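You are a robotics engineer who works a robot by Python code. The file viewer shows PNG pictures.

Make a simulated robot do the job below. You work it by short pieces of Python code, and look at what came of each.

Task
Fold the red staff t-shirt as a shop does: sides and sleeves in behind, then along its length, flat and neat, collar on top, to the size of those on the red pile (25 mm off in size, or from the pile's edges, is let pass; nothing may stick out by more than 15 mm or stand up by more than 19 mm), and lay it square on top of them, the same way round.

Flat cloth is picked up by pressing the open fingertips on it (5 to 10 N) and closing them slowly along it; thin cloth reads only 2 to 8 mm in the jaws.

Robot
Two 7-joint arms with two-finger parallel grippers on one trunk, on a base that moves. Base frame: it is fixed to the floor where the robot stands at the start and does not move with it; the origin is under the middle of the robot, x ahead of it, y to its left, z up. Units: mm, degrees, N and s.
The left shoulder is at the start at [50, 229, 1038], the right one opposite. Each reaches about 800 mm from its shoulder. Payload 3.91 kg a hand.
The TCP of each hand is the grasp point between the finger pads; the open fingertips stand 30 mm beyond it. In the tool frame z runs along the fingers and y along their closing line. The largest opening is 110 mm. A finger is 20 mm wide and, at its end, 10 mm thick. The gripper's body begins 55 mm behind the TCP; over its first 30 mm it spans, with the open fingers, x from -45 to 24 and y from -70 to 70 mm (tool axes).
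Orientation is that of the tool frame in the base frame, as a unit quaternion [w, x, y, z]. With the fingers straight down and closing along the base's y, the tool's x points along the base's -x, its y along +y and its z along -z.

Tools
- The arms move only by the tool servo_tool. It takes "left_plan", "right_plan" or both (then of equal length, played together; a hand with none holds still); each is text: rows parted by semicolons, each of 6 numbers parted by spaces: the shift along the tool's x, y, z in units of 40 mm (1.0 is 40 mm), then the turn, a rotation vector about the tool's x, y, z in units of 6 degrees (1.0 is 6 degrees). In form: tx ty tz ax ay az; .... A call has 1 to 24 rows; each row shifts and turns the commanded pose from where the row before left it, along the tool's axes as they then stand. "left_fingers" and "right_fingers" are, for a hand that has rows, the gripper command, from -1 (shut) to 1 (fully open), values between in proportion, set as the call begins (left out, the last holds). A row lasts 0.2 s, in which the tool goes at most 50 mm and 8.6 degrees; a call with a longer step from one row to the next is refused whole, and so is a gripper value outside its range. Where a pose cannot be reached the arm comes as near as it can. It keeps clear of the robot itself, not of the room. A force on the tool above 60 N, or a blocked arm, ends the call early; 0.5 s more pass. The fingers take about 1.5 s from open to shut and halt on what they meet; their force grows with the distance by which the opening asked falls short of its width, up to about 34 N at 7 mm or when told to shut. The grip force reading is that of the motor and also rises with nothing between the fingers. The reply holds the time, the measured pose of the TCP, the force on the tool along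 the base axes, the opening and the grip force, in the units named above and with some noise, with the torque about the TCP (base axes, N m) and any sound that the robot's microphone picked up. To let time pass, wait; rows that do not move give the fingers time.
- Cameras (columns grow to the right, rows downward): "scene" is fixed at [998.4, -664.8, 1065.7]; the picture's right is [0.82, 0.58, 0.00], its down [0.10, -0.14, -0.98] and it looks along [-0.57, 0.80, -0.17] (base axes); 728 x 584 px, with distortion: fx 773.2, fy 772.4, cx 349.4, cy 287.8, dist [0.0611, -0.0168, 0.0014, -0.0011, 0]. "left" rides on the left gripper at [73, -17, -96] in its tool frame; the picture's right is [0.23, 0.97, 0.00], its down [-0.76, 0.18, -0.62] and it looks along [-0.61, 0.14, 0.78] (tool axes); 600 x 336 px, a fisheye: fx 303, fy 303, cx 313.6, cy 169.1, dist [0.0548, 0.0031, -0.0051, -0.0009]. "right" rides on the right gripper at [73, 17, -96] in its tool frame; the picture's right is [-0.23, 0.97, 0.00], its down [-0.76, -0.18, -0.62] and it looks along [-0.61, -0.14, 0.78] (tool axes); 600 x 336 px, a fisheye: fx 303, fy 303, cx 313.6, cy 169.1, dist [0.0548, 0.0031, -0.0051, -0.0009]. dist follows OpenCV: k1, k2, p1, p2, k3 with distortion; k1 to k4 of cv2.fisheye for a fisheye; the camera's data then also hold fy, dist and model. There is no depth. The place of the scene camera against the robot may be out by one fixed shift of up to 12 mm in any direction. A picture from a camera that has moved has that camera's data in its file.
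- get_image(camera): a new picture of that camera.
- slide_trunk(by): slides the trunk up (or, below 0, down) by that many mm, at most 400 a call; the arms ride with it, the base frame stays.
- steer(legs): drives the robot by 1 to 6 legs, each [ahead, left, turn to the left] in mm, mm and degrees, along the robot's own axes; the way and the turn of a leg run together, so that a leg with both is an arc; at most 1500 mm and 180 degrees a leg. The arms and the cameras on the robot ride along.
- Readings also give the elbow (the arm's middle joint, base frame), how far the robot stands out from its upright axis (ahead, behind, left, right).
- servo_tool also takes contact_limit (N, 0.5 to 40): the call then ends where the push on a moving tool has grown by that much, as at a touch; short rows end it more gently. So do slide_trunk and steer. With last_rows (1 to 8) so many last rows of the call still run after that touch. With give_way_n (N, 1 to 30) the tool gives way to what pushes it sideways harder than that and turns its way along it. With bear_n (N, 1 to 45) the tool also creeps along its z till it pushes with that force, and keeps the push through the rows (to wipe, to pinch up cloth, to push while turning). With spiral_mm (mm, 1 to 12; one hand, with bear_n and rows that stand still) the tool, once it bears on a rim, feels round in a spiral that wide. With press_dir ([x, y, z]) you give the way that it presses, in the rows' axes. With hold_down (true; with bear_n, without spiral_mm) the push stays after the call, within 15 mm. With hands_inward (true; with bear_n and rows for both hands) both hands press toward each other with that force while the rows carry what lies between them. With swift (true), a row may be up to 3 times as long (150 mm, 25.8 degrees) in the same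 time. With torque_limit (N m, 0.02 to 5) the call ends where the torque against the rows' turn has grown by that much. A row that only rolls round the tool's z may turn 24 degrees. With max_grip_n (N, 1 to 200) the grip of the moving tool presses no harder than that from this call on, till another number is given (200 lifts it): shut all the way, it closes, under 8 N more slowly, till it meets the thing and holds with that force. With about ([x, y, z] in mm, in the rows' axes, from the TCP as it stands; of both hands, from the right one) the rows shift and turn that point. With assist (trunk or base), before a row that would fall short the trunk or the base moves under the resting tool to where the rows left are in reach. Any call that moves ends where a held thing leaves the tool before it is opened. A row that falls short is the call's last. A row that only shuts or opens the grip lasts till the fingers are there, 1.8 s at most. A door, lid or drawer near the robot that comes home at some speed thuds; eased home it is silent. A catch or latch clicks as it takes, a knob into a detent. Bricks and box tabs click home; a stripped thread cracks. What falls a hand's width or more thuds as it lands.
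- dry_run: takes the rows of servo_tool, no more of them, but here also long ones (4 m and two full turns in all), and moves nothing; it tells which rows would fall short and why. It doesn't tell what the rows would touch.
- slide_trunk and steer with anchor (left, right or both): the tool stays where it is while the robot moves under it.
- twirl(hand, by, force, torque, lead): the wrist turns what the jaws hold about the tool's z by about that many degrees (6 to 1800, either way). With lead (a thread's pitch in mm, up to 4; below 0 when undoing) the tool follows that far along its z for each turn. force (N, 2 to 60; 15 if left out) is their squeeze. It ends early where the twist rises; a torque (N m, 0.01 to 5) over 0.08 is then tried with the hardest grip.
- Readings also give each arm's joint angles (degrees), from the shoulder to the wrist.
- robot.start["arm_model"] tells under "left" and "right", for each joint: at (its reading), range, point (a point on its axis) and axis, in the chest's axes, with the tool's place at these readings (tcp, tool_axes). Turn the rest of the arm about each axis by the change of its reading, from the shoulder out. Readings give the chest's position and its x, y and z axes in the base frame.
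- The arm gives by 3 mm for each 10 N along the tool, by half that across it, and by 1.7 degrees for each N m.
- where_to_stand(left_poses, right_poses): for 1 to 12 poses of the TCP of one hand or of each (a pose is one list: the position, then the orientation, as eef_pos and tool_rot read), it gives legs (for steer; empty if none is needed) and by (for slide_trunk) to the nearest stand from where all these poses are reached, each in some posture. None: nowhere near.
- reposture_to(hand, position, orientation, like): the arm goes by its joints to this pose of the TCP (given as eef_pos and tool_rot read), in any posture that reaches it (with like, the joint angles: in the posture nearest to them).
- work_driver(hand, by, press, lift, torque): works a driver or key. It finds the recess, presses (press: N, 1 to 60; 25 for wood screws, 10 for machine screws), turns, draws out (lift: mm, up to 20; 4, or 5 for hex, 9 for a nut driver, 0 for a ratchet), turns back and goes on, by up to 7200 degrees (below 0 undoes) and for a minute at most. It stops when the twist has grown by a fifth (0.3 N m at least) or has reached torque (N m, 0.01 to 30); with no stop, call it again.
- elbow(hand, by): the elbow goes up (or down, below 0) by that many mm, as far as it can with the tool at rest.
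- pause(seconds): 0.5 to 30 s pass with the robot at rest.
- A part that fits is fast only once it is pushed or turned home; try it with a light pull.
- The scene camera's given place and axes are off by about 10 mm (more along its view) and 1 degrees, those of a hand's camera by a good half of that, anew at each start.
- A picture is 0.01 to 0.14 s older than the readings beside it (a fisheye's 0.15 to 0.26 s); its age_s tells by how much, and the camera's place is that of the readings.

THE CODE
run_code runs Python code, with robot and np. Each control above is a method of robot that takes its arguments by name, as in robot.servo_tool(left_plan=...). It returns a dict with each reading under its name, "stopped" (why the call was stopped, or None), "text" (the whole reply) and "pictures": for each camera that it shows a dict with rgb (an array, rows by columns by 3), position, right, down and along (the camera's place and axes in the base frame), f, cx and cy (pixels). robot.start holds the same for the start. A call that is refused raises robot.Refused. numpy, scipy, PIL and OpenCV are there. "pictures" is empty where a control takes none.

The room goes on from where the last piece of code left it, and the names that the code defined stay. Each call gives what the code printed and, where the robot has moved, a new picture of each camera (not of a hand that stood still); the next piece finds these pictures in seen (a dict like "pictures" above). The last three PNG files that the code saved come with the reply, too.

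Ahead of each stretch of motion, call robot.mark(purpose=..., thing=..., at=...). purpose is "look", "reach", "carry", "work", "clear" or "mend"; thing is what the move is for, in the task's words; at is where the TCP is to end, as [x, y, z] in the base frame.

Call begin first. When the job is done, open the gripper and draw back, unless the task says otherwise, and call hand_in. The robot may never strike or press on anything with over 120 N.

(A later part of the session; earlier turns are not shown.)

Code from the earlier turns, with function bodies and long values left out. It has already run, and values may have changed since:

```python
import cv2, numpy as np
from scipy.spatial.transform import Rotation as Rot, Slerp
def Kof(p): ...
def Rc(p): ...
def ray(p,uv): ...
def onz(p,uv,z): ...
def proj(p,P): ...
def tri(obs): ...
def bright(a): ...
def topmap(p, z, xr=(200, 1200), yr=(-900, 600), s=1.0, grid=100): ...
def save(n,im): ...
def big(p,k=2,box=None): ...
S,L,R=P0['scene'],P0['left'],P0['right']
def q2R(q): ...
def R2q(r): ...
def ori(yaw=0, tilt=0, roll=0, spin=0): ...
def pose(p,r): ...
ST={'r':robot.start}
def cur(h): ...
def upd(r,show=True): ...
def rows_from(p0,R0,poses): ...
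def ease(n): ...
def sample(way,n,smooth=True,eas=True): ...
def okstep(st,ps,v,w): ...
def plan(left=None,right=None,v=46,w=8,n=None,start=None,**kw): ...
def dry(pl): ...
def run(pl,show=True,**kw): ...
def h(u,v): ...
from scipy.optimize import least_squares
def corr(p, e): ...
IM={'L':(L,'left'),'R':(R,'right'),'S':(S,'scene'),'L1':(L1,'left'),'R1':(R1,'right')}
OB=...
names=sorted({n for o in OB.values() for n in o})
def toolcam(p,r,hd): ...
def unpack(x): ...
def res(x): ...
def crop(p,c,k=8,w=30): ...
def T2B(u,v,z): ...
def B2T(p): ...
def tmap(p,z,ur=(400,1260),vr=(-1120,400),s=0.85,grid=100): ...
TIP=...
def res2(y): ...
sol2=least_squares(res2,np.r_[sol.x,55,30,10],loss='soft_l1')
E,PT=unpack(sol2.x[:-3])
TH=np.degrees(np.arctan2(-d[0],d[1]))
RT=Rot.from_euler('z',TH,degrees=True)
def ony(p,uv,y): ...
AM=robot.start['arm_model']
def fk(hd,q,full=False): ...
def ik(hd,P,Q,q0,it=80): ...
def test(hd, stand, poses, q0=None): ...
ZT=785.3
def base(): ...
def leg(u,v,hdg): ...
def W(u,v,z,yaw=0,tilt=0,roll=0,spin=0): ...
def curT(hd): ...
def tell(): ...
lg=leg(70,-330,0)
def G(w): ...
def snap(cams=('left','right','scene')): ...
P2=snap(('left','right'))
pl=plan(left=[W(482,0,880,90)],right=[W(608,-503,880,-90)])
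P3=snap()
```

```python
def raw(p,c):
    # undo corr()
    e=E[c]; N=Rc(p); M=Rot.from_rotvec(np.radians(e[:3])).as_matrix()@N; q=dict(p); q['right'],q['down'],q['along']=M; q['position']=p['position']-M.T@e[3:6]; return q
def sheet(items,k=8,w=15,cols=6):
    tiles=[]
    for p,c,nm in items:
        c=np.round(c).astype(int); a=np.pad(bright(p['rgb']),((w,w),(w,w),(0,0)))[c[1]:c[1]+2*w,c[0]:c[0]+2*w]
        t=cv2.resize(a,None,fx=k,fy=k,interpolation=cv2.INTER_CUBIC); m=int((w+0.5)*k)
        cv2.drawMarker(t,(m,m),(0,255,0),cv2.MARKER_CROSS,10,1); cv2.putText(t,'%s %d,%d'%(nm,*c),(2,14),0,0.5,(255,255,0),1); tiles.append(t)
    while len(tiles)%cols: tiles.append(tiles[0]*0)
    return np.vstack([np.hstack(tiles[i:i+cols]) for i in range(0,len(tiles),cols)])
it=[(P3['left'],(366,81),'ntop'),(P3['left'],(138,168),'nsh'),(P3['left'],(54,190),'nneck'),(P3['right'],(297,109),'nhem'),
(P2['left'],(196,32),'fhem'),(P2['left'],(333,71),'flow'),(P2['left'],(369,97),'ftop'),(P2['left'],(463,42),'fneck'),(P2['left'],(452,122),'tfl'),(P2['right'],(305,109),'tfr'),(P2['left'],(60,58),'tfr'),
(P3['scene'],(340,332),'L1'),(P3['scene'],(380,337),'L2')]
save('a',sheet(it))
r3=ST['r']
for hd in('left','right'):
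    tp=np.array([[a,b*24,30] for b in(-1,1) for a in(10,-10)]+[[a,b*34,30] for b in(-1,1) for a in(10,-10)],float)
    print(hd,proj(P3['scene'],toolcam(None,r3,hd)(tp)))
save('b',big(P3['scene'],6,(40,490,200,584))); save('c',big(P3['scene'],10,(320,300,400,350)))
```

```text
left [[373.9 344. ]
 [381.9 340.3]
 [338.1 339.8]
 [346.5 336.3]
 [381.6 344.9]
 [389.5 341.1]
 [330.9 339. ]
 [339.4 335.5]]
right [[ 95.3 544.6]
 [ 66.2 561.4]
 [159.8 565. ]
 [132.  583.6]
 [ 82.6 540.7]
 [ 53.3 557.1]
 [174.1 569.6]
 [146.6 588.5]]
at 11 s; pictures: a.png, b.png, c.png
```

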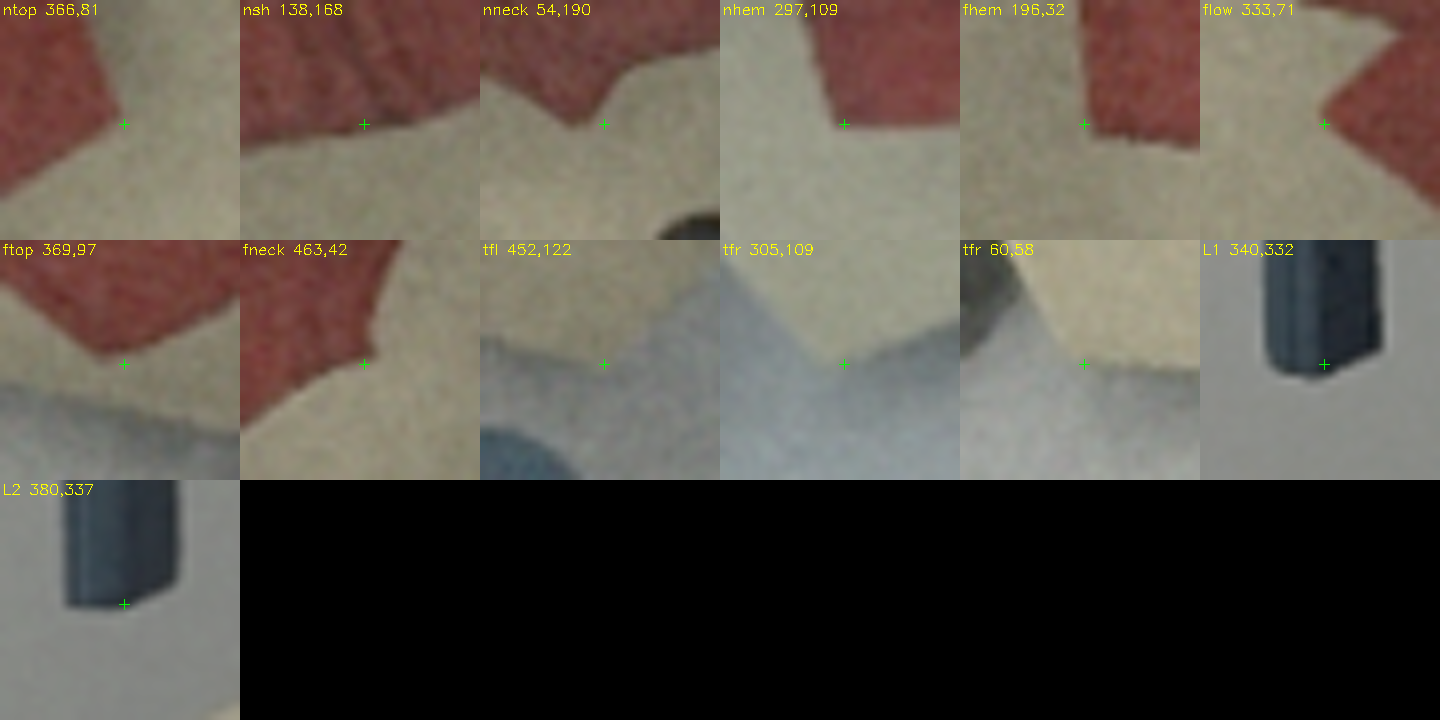

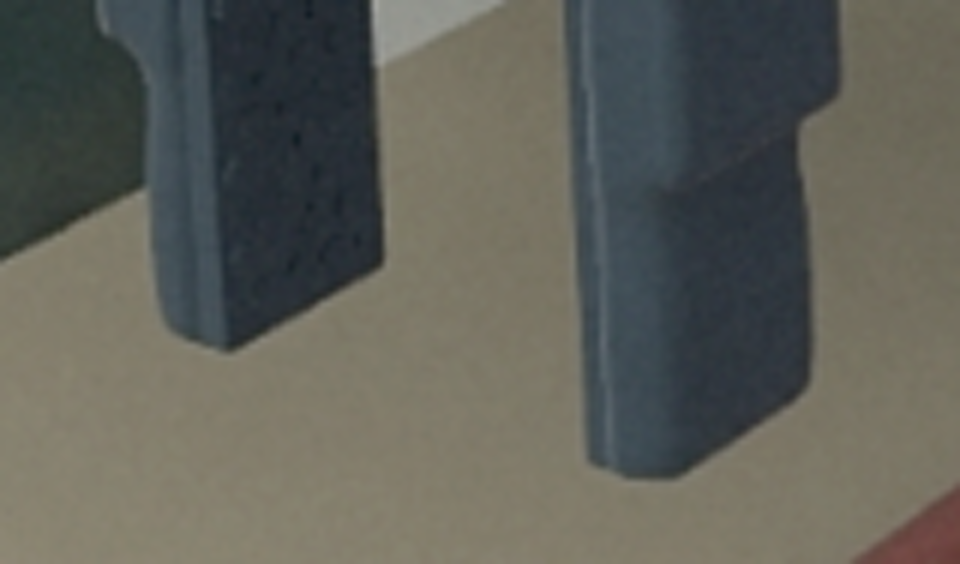

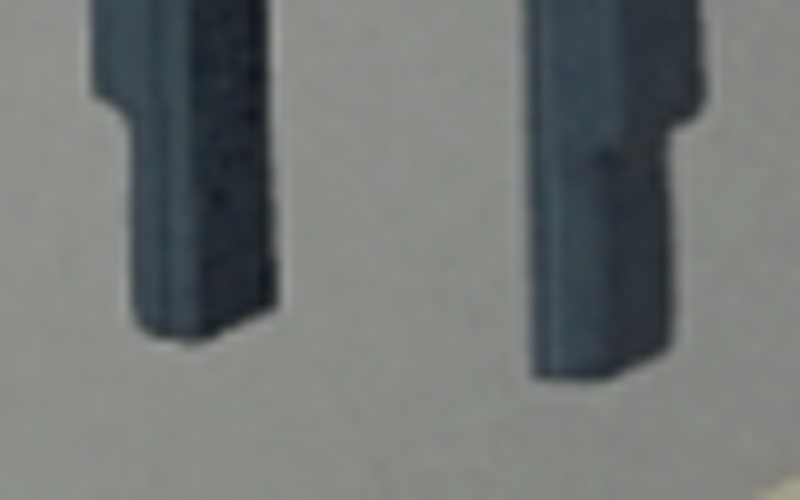

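```python
IM.update({'L2':(raw(P2['left'],'left'),'left'),'R2':(raw(P2['right'],'right'),'right'),'L3':(raw(P3['left'],'left'),'left'),'R3':(raw(P3['right'],'right'),'right')})
OBS={k:{n:h(*uv) for n,uv in o.items()} for k,o in OB.items()}
OBS['L3']=dict(ntop=(366.2,80.6),nsh=(143,168.3),nneck=(51,190.8)); OBS['R3']=dict(nhem=(296,109.5))
OBS['L2']=dict(fhem=(196.4,33),flow=(332.3,69.5),ftop=(367,96.4),fneck=(465,41),tfl=(451.5,122),tfr=(58,58)); OBS['R2']=dict(tfr=(304,109.8))
STIP={'right':[((10,-1),(103.6,533.8)),((-10,-1),(77.9,548.3)),((-10,1),(137.6,566.9))],'left':[((10,1),(339.2,334.1)),((-10,1),(347.4,330.4)),((10,-1),(372.8,337.4))]}
keys=[k for k in IM if k!='S']; n0=len(sol2.x)
def res3(y,pr=False):
    x=y[:n0-3]; g,tz,hw=y[n0-3:n0]; E,PT=unpack(x); D=y[n0:].reshape(-1,6); out=[]
    for k,o in OBS.items():
        p=corr(IM[k][0],E[IM[k][1]])
        if k!='S':
            d=D[keys.index(k)]; Rd=Rot.from_rotvec(np.radians(d[:3])); p['position']=p['position']+d[3:]
            for a in('right','down','along'): p[a]=Rd.apply(p[a])
        for n,uv in o.items(): out+=list((proj(p,PT[n])[0]-uv)/0.8)
    for c in E: out+=list(E[c][:3]/(0.8 if c=='scene' else 0.6))+list(E[c][3:]/(8 if c=='scene' else 4))
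    out+=list((D/np.r_[.25,.25,.25,2,2,2]).ravel())
    a,b,c,d=PT['tnl'],PT['tnr'],PT['tfr'],PT['tfl']
    out+=list((a+c-b-d)[:2]/2)+[(np.linalg.norm(a-c)-np.linalg.norm(b-d))/2]
    tp=np.array([[hw,-g,tz],[-hw,-g,tz],[hw,g,tz],[-hw,g,tz]])
    for hd,p,k in(('left',L,'L3'),('right',R,'R3')):
        out+=list(((proj(corr(p,E[hd]),toolcam(p,robot.start,hd)(tp))-np.array(TIP[hd]))/1.0).ravel())
        for (a,b),uv in STIP[hd]:
            P=toolcam(None,r3,hd)([a,b*(21.8+(g-55)*0.6),tz])+D[keys.index(k)][3:]
            out+=list((proj(corr(S,E['scene']),P)[0]-uv)/1.0)
    return np.array(out+[(g-55)/3,(tz-30)/1,(hw-10)/1])
sol3=least_squares(res3,np.r_[sol2.x,np.zeros(6*len(keys))],loss='soft_l1'); E,PT=unpack(sol3.x[:n0-3])
print({k:np.round(v,2).tolist() for k,v in E.items()},sol3.x[n0-3:n0]); print(res3(sol3.x)); print(dict(zip(keys,np.round(sol3.x[n0:].reshape(-1,6),1).tolist())))
d=PT['tnl']-PT['tnr']; print('table heading',np.degrees(np.arctan2(-d[0],d[1])))
for n in names: print(n,B2T(PT[n]))
print(B2T(onz(corr(IM['L3'][0],E['left']),OBS['L3']['ntop'],PT['ntop'][2])),B2T(onz(corr(IM['R3'][0],E['right']),OBS['R3']['nhem'],PT['ntop'][2])))
```

```text
{'left': [0.18, -0.49, 1.33, 1.95, 0.72, 5.98], 'right': [-0.28, -0.61, -0.12, -5.83, 1.49, -1.38], 'scene': [0.1, -0.81, 0.7, -3.47, 1.91, -16.05]} [56.9 29.7 10. ]
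[ 0.1 -0.3 -0.1 -0.4  0.  -0.  -0.5  0.4  0.3  0.2  0.2  0.5 -0.  -0.1  0.4 -0.  -0.2 -0.1 -0.6 -0.2  0.1 -0.2 -0.1  0.9  0.1  0.1 -0.4  0.9  0.6 -0.2  0.2
  0.1 -0.4  0.   0.  -0.5  0.9 -0.1  0.1 -0.4 -0.7  0.4 -0.2 -0.1  0.3 -0.1  0.5 -0.8 -1.   0.4 -0.   0.2 -0.5  0.3 -0.8 -0.1  0.6 -0.2  0.5  0.1  0.1  0.
 -0.  -0.1 -0.2  0.2  0.3  0.2 -0.8  0.1  0.1  0.1  0.1 -0.3  0.4  0.6  0.2  0.2 -0.6 -0.7  0.9  0.3 -0.7 -0.5  0.  -0.1  0.3 -0.8  2.2  0.5  0.2  1.5 -0.5
 -1.  -0.2 -1.5  0.4 -0.3  0.1 -1.   0.9 -0.4  0.2 -2.   0.5 -0.5 -0.5 -0.1 -0.2  0.5 -0.4 -0.1 -0.2  0.2 -0.6 -0.4  0.1  0.9 -0.1 -0.4  0.  -0.3 -0.5  0.1
  0.2  0.1 -0.2 -0.2  0.3  0.8  0.  -0.8  0.1 -0.1  0.1  0.1  0.1 -0.   0.1 -0.1  2.7 -0.8 -0.5  0.5  1.8  1.  -0.3 -0.1  0.1  0.5  0.1 -0.1  0.2  0.  -0.1
  0.4  0.3  0.3  0.4 -0.4 -0.6  0.  -0.3  0.  -0.3  0.1 -0.   0.1  0.1 -0.2  0.1 -0.3 -0.6  0.4 -0.1 -0.   0.4  0.5 -1.3 -1.4 -0.1  0.2  1.   0.6 -0.3 -0. ]
{'L': [0.1, -0.1, -0.1, -0.3, -0.3, 1.0], 'R': [-0.1, -0.0, -0.1, 0.4, -1.2, -0.8], 'L1': [0.0, 0.2, -0.0, -0.9, 0.0, -0.7], 'R1': [-0.1, 0.0, 0.1, 0.2, -0.4, -0.5], 'L2': [0.1, 0.2, 0.0, -1.5, 0.2, -0.1], 'R2': [0.0, 0.0, 0.0, -0.1, 0.1, -0.1], 'L3': [0.7, -0.2, -0.1, 0.9, 3.6, 2.0], 'R3': [-0.1, -0.0, 0.0, 1.0, 0.2, -0.2]}
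table heading 6.54593957959632
fhem [1075.3 -524.9  783.3]
flow [1129.3 -128.1  783.3]
fneck [905.3 175.6 783.3]
fpit [1079.8 -112.6  783.3]
ftop [1210.1    6.4  783.3]
logo [ 843.9 -767.9  825.5]
nhem [ 581.3 -524.4  783.3]
nlow [ 534.2 -130.4  783.3]
nneck [751.3 177.5 783.3]
npit [ 579.3 -110.4  783.3]
nsh [616.  116.6 783.3]
ntop [448.    4.6 783.3]
tfl [1237.8  346.5  780.3]
tfr [ 1237.6 -1094.1   780.3]
tnl [431.1 346.7 780.3]
tnr [  430.4 -1093.9   780.3]
[[446.2  -2.1 783.3]] [[ 580.2 -524.1  783.3]]
at 11 s; pictures: none, as the robot has not moved
```

```python
ZT=780.5
def still(n): return '; '.join(['0 0 0 0 0 0']*n)
robot.mark(purpose='reach',thing='near sleeve tip and hem corner of the red t-shirt',at=T2B(489,-4,812).tolist())
pl=plan(left=[W(489,-4,822,90)],right=[W(614,-509,822,-90)],v=25)
r=run(pl); tell()
r=upd(robot.servo_tool(left_plan=still(6),right_plan=still(6),bear_n=6)); tell(); print(r['text'])
```

```text
t 12.8 stopped None base [109.2, -318.6, 7.0] chest [111.7, -316.0, 1166.8]
  left [485.7, 51.6, 822.7] [0.004, 0.746, -0.666, -0.001] F [0.2, 0.1, -0.1] w 43.7 g 0.1 J [93.7, 59.7, -124.1, 103.7, -95.5, 59.7, -45.7]
  right [668.2, -436.1, 822.4] [-0.001, 0.665, 0.747, -0.001] F [0.0, 0.1, 0.3] w 43.3 g 0.0 J [88.4, 27.7, -117.8, 73.1, -82.4, 62.4, -45.8]
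left uvz [488.4  -4.3 822.7] z-axis [-0.007, -0.004, -1.0] yaw 89.9 elbow [ 292.7  163.7 1167. ]
right uvz [ 613.9 -509.7  822.4] z-axis [-0.003, 0.0, -1.0] yaw -89.9 elbow [ 409.7 -681.4 1148.8]
base [  72.  -329.     0.4]
t 14.4 stopped None base [109.2, -318.6, 7.0] chest [111.2, -316.1, 1167.0]
  left [485.8, 51.6, 810.9] [0.003, 0.747, -0.665, 0.0] F [-0.3, 0.0, 5.5] w 43.7 g 0.0 J [91.9, 58.8, -124.2, 102.4, -96.3, 58.1, -45.5]
  right [668.4, -435.7, 813.9] [0.002, 0.665, 0.747, 0.001] F [-0.9, -0.8, 5.8] w 43.3 g 0.1 J [87.3, 27.3, -118.0, 72.3, -83.1, 61.4, -45.7]
left uvz [488.5  -4.4 810.9] z-axis [-0.004, -0.004, -1.0] yaw 90.1 elbow [ 296.4  161.1 1161. ]
right uvz [ 614.1 -509.4  813.9] z-axis [0.004, -0.002, -1.0] yaw -89.9 elbow [ 411.1 -679.6 1143.9]
base [  72.  -329.     0.4]
t: 14.4
left_eef_pos: [485.8, 51.6, 810.9]
left_tool_rot: [0.003, 0.747, -0.665, 0.0]
left_contact_force: [-0.3, 0.0, 5.5]
left_mean force: [0.29, 0.09, 1.03]
left_wrist_torque: [0.0, 0.07, 0.01]
left_width: 43.7
left_finger_force: 0.0
left_joint angles: [91.9, 58.8, -124.2, 102.4, -96.3, 58.1, -45.5]
left_elbow: [276.0, 194.0, 1161.0]
right_eef_pos: [668.4, -435.7, 813.9]
right_tool_rot: [0.002, 0.665, 0.747, 0.001]
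right_contact_force: [-0.9, -0.8, 5.8]
right_mean force: [-0.28, -0.21, 2.52]
right_wrist_torque: [-0.07, -0.02, 0.0]
right_width: 43.3
right_finger_force: 0.1
right_joint angles: [87.3, 27.3, -118.0, 72.3, -83.1, 61.4, -45.7]
right_elbow: [486.2, -628.1, 1143.9]
left joints allow a turn about the tool's z of: [120.0, -220.0]
right joints allow a turn about the tool's z of: [220.0, -120.0]
trunk travel left (down, up): [-388.0, 115.0]
robot x, y, heading: [109.2, -318.6, 7.0]
stands out: [600.0, 300.0, 560.0, 430.0]
chest position: [111.2, -316.1, 1167.0]
chest axes: [[0.9925, 0.1221, 0.001], [-0.1221, 0.9925, 0.0001], [-0.001, -0.0002, 1.0]]
at 14 s; pictures: scene, right, left
```

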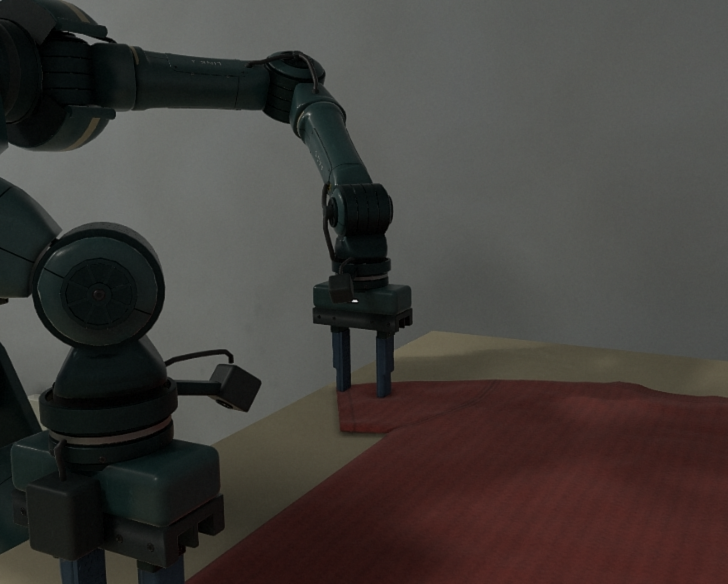

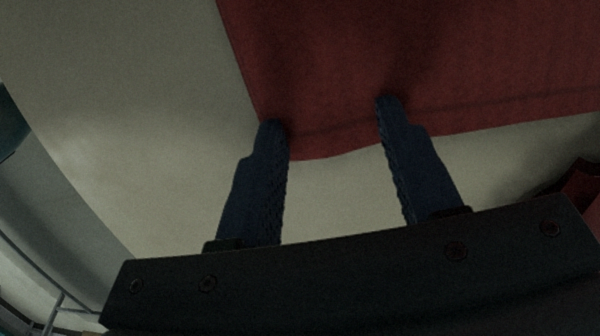

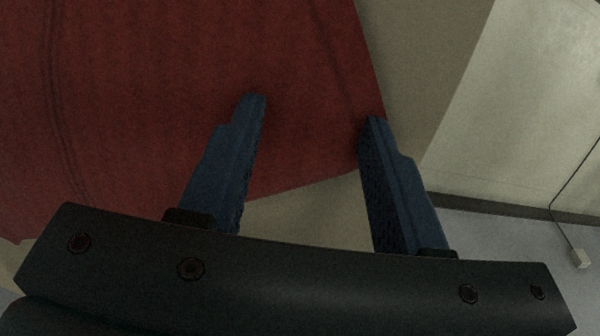

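```python
robot.mark(purpose='work',thing='pinch the near sleeve tip and hem corner',at=T2B(489,-4,811).tolist())
r=upd(robot.servo_tool(left_plan=still(8),right_plan=still(8),bear_n=6,left_fingers=-1,right_fingers=-1,max_grip_n=7.5)); tell()
Q=snap()
save('a',np.hstack([big(Q['left'],3,(200,40,440,260)),big(Q['right'],3,(200,40,440,260))])); save('b',big(Q['scene'],6,(300,340,460,450)))
```

```text
t 18.9 stopped None base [109.2, -318.6, 7.0] chest [111.2, -316.0, 1166.9]
  left [486.2, 52.0, 811.0] [0.003, 0.747, -0.665, 0.0] F [0.7, -1.0, 4.1] w 4.2 g 8.4 J [91.7, 58.8, -123.9, 102.3, -96.2, 58.3, -45.6]
  right [668.5, -434.8, 814.0] [0.0, 0.667, 0.745, 0.003] F [-0.9, 0.8, 7.4] w 4.9 g 7.8 J [87.2, 27.4, -117.8, 72.3, -83.0, 61.3, -45.6]
left uvz [489.  -4. 811.] z-axis [-0.004, -0.004, -1.0] yaw 90.1 elbow [ 296.4  161.1 1161. ]
right uvz [ 614.3 -508.5  814. ] z-axis [0.004, 0.004, -1.0] yaw -90.2 elbow [ 410.9 -680.4 1144. ]
base [  72.  -329.     0.4]
at 19 s; pictures: scene, right, left, a.png, b.png
```

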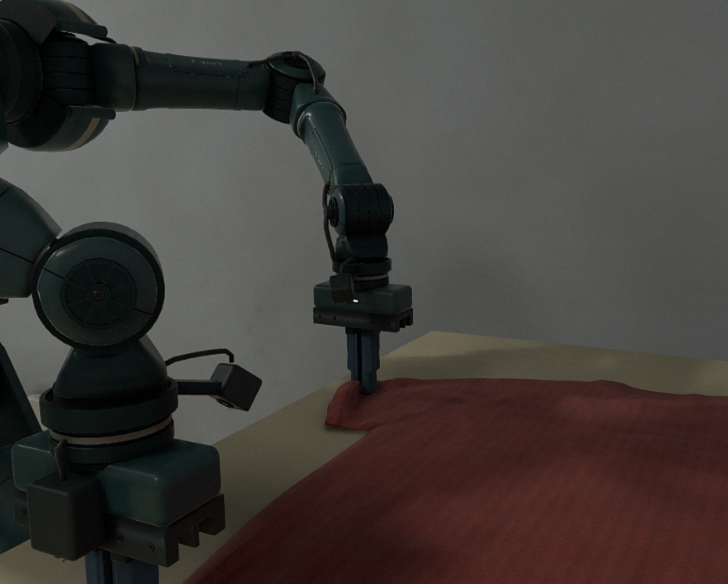

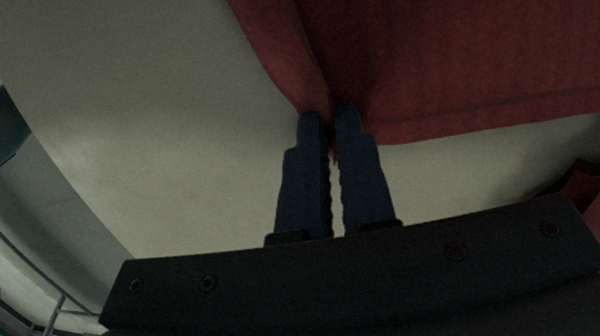

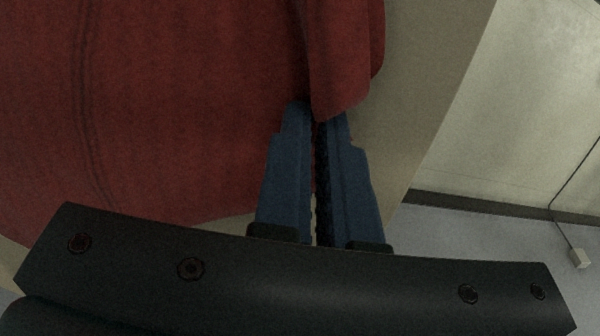

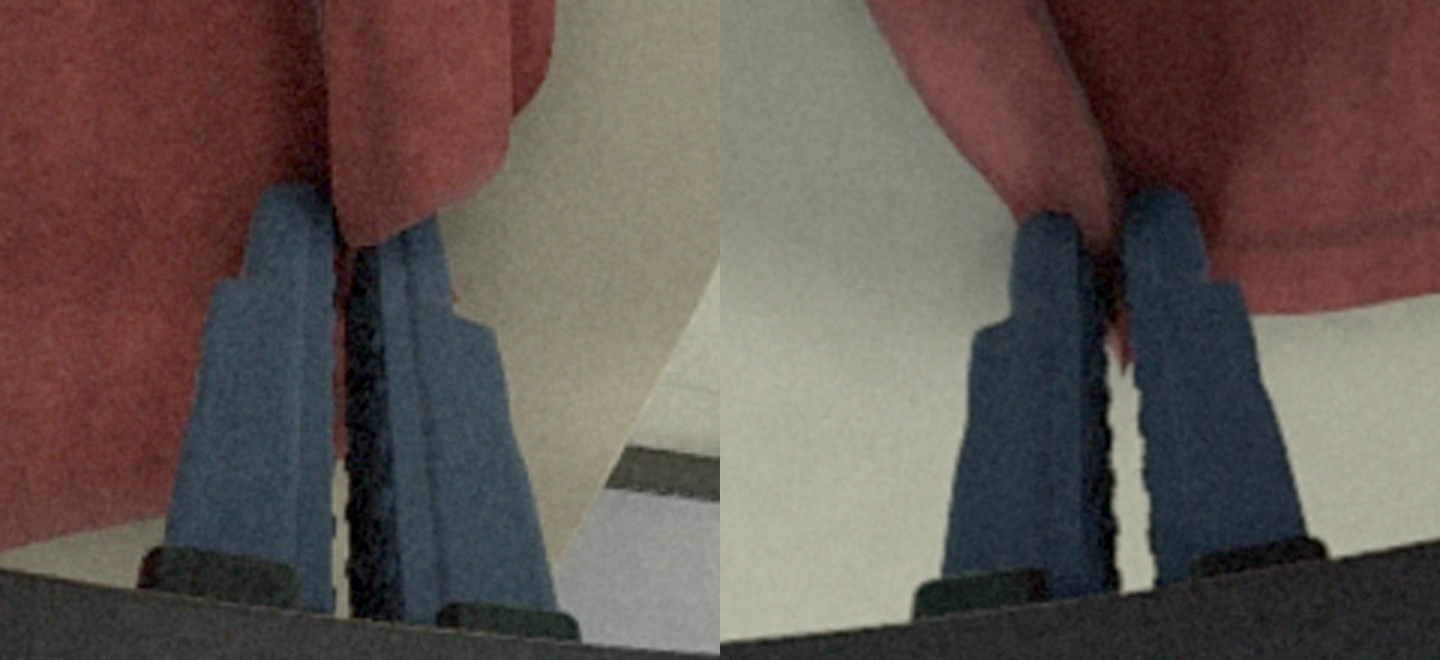

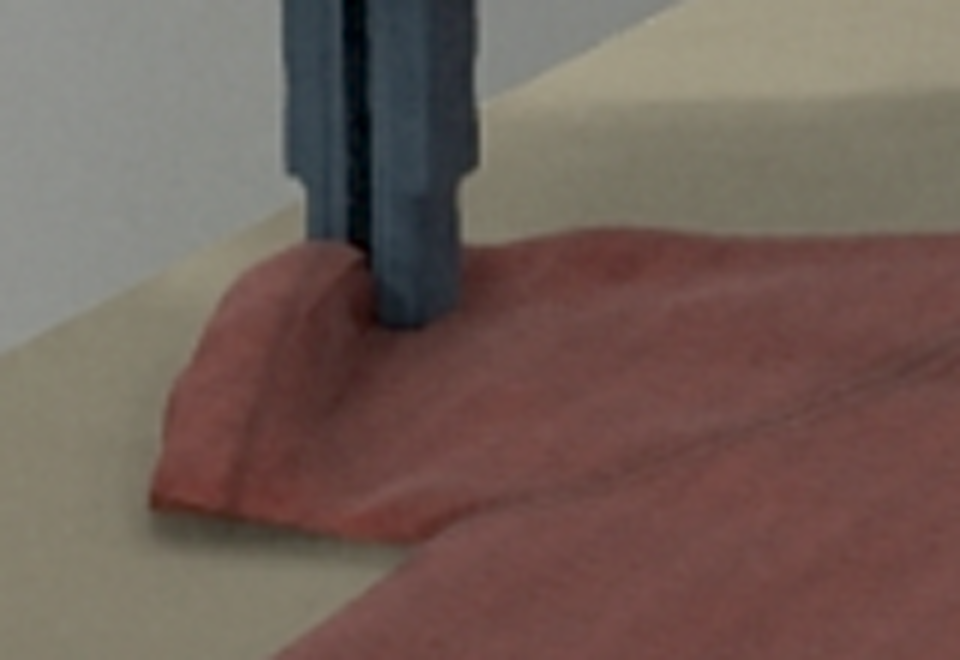

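```python
pl=plan(left=[W(485,-4,822,90),W(287,-4,826,90)],right=[W(610,-509,825,-90),W(412,-509,829,-90)],v=18)
r=dry(pl)
if 'fall short' not in r['text']:
    robot.mark(purpose='work',thing='draw the red t-shirt nearer by its near side',at=T2B(287,-4,826).tolist())
    r=run(pl,left_fingers=-1,right_fingers=-1,max_grip_n=25); tell()
    Q=snap()
    save('a',tmap(Q['scene'],ZT+3,(250,1050),(-600,300),1.2,50))
    save('b',np.hstack([tmap(Q['left'],ZT+3,(250,1050),(-150,300),1.2,50),tmap(Q['right'],ZT+3,(250,1050),(-750,-350),1.2,50)]))
```

```text
every row is in reach
t 23.0 stopped None base [109.2, -318.6, 7.0] chest [111.9, -315.9, 1167.6]
  left [285.0, 27.6, 824.5] [0.001, 0.748, -0.664, -0.001] F [1.0, -0.4, 0.1] w 3.8 g 19.0 J [85.0, 90.3, -128.0, 140.8, -125.7, 64.6, -31.3]
  right [467.5, -459.9, 826.7] [-0.001, 0.663, 0.748, -0.003] F [0.3, 0.7, 0.0] w 4.6 g 18.4 J [91.8, 46.3, -124.4, 123.0, -108.2, 62.2, -9.0]
left uvz [286.3  -5.2 824.5] z-axis [-0.003, 0.0, -1.0] yaw 90.2 elbow [ 134.4  213.1 1154.1]
right uvz [ 411.8 -510.4  826.7] z-axis [-0.006, -0.003, -1.0] yaw -89.7 elbow [ 354.7 -765.6 1162.9]
base [  72.  -329.     0.4]
at 23 s; pictures: scene, right, left, a.png, b.png
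```

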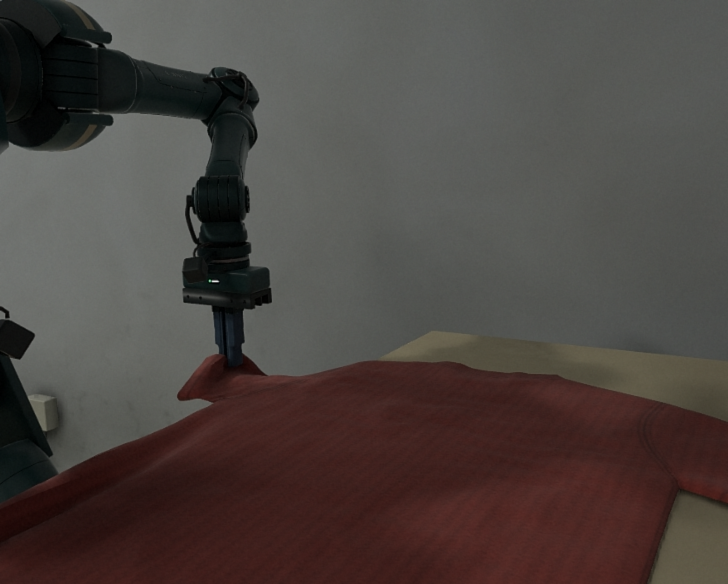

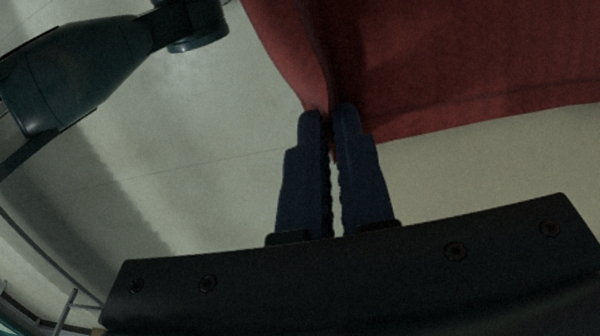

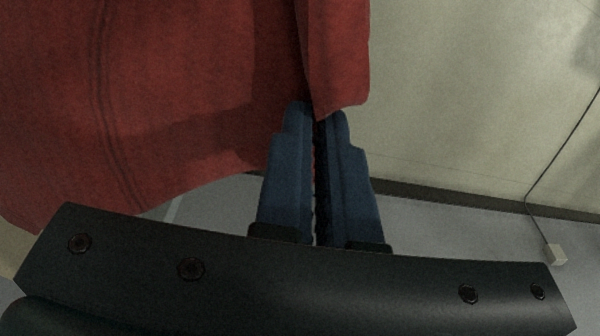

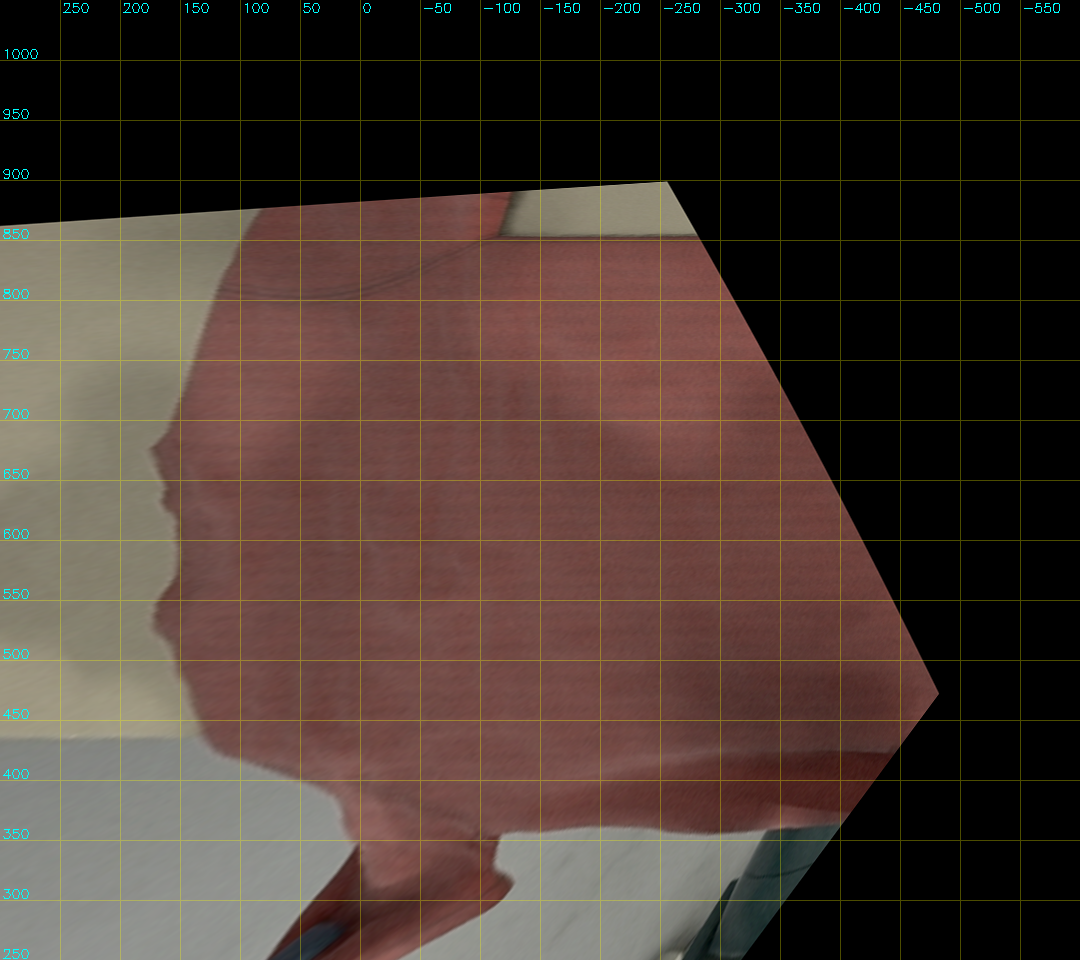

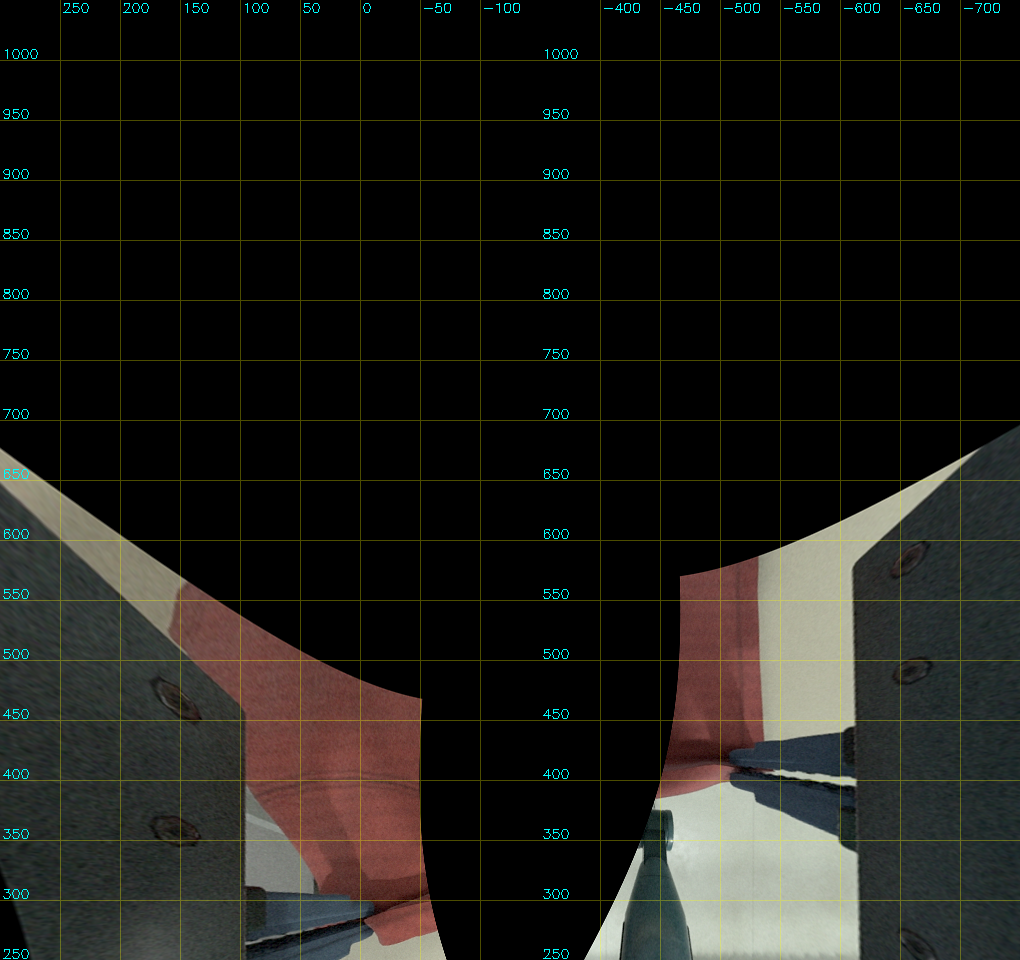

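```python
DZ={'left':-1.0,'right':1.5}   # told z minus true z, from the touch
def TW(hd,u,v,zt,yaw,tilt=0,roll=0):
    # pose from the fingertip point; zt is the height over the table
    o=RT*ori(yaw,tilt,roll); return (T2B(u,v,ZT+zt+DZ[hd])-30*o.apply([0,0,1]),o)
def tipT(hd):
    p,r=cur(hd); t=B2T(p+30*r.apply([0,0,1])); t[2]-=ZT+DZ[hd]; return t
print(tipT('left'),tipT('right'))
n=22; s=ease(n); UF=464
def arc(s,u0,u1,z0,z1,H):
    a=np.pi*s; return (u0+u1)/2+(u0-u1)/2*np.cos(a), z0+(z1-z0)*s+H*np.sin(a)
ul,zl=arc(s,286.3,630,15,16,145); ur,zr=arc(s,411.8,506,15,16,38)
sm=lambda x: np.clip(x,0,1)**2*(3-2*np.clip(x,0,1))
PL=[TW('left',ul[i],-4.5,zl[i],90,0,10*sm(s[i]*1.3-0.3)) for i in range(n)]
PR=[TW('right',ur[i],-510,zr[i],-90,0,-35*sm(s[i]*1.2-0.2)) for i in range(n)]
pl={'left':(cur('left'),PL),'right':(cur('right'),PR)}
r=dry(pl)
if 'fall short' not in r['text']:
    robot.mark(purpose='work',thing='fold the near side and sleeve of the red t-shirt in',at=PL[-1][0].tolist())
    r=run(pl); tell(); print(tipT('left'),tipT('right'))
    Q=snap()
    save('a',tmap(Q['scene'],ZT+5,(350,950),(-600,300),1.4,50)); save('b',big(Q['scene'],2,(0,300,728,584)))
```

```text
[286.2  -5.2  15. ] [ 411.6 -510.5   14.7]
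left hand would fall short: row 3 (row 3: joint 4 at its end (1 is at the shoulder); short by 17.0 mm and 0.0 degrees; another posture of the arm reaches the last pose; with assist the robot looks for a place from which the rows are in reach)
at 23 s; pictures: scene
```

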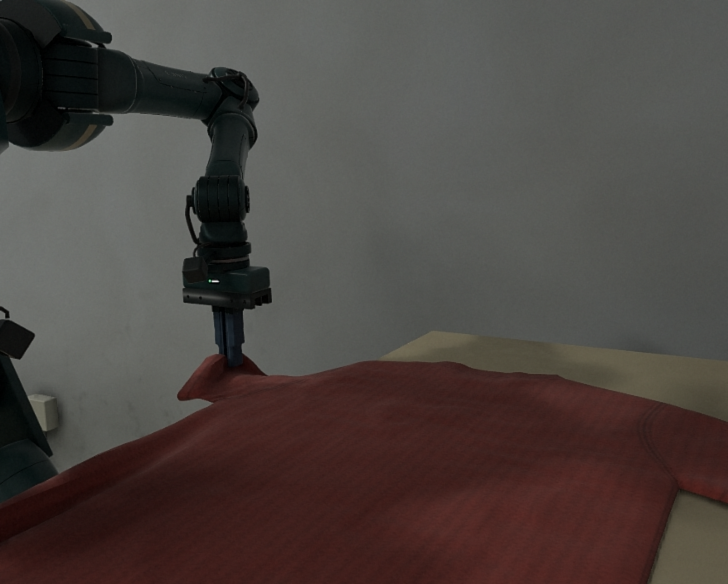

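```python
rl=np.interp(s,[0,0.2,0.6,1],[0,16,22,10])
PL=[TW('left',ul[i],-4.5,zl[i],90,0,rl[i]) for i in range(n)]
pl={'left':(cur('left'),PL),'right':(cur('right'),PR)}
r=dry(pl)
if 'fall short' not in r['text']:
    robot.mark(purpose='work',thing='fold the near side and sleeve of the red t-shirt in',at=PL[-1][0].tolist())
    r=run(pl); tell(); print(tipT('left'),tipT('right'))
    Q=snap()
    save('a',tmap(Q['scene'],ZT+5,(350,950),(-600,300),1.4,50)); save('b',big(Q['scene'],2,(0,300,728,584)))
```

```text
every row is in reach
t 28.1 stopped None base [109.2, -318.6, 7.0] chest [111.9, -315.9, 1168.6]
  left [631.8, 68.0, 825.5] [0.062, 0.744, -0.663, -0.058] F [0.5, -0.2, 0.3] w 3.8 g 18.0 J [78.4, 32.0, -101.0, 48.0, -83.3, 80.2, -74.8]
  right [577.8, -446.6, 822.8] [-0.198, 0.637, 0.711, -0.223] F [0.5, 0.2, 0.5] w 4.2 g 17.9 J [81.9, 24.1, -114.8, 63.3, -62.5, 89.8, -55.6]
left uvz [635.4  -4.8 825.5] z-axis [-0.169, 0.004, -0.986] yaw 90.0 elbow [ 388.7   52.5 1109.8]
right uvz [ 522.9 -509.8  822.8] z-axis [-0.569, 0.0, -0.822] yaw -90.2 elbow [ 413.7 -663.7 1119.9]
base [  72.  -329.     0.4]
[630.4  -4.7  16.4] [ 505.8 -509.8   16.1]
at 28 s; pictures: scene, right, left, a.png, b.png
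```

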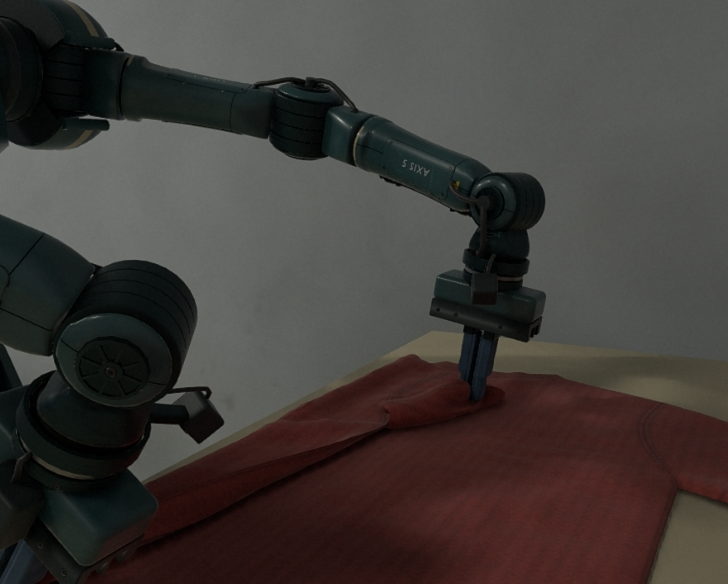

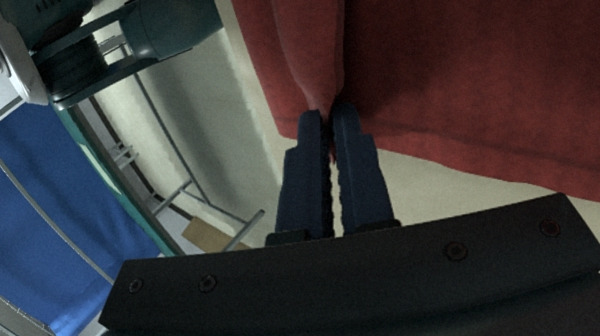

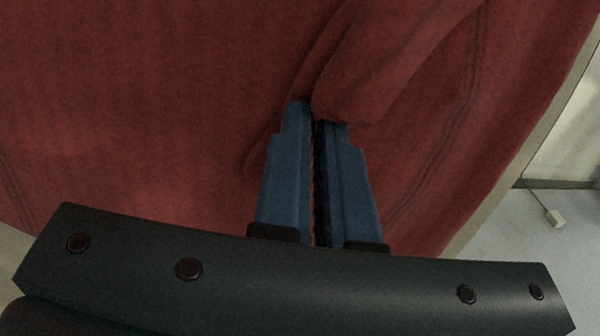

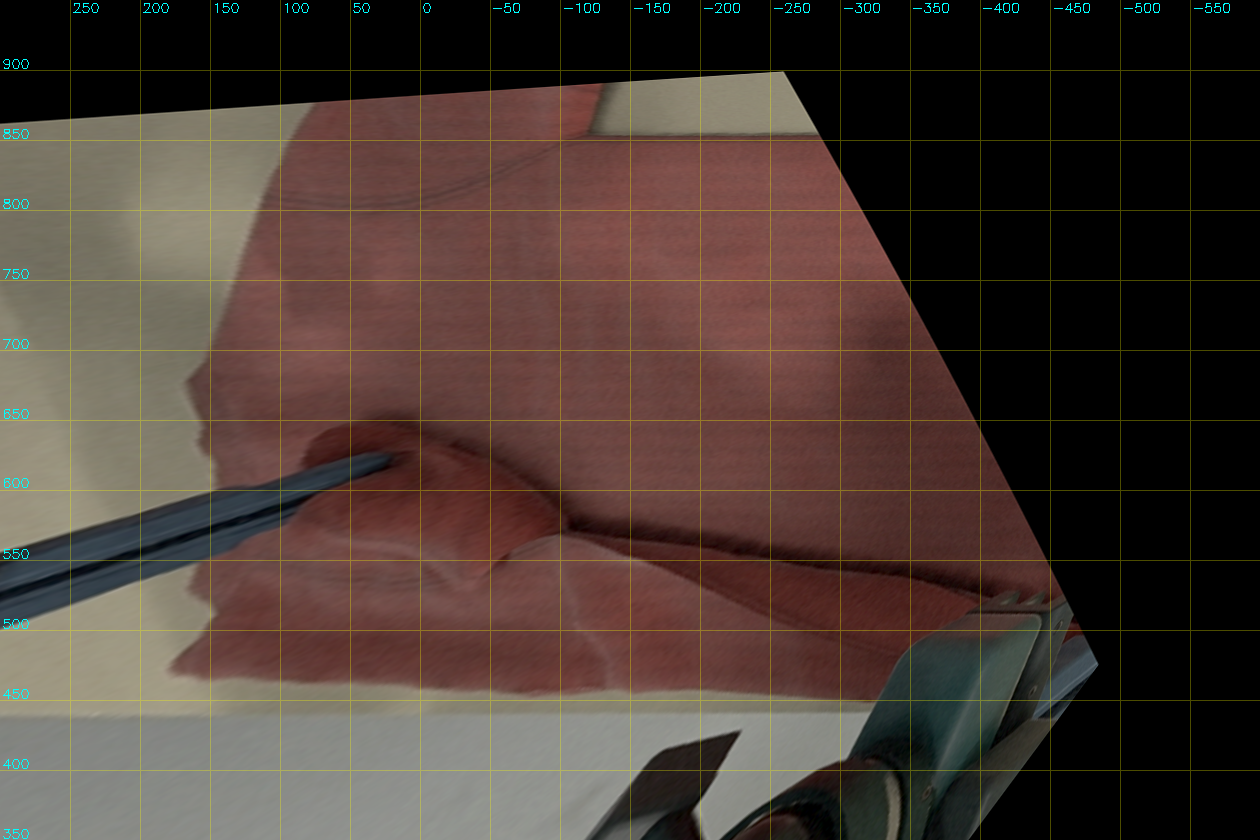

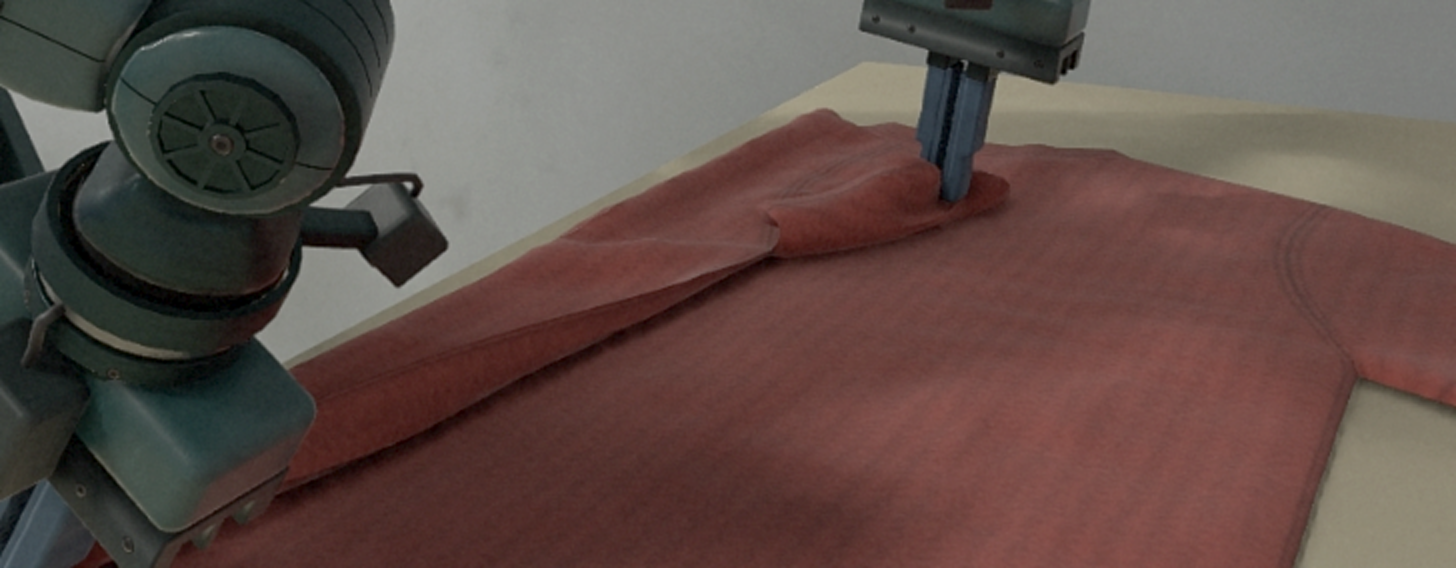

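```python
save('a',np.hstack([tmap(Q['left'],ZT+8,(400,760),(-80,200),2.2,20),tmap(Q['right'],ZT+8,(400,760),(-620,-380),2.2,20)]))
save('b',np.vstack([big(Q['left'],2,(0,0,600,260)),big(Q['right'],2,(0,0,600,260))]))
```

```text
at 28 s; pictures: a.png, b.png
```

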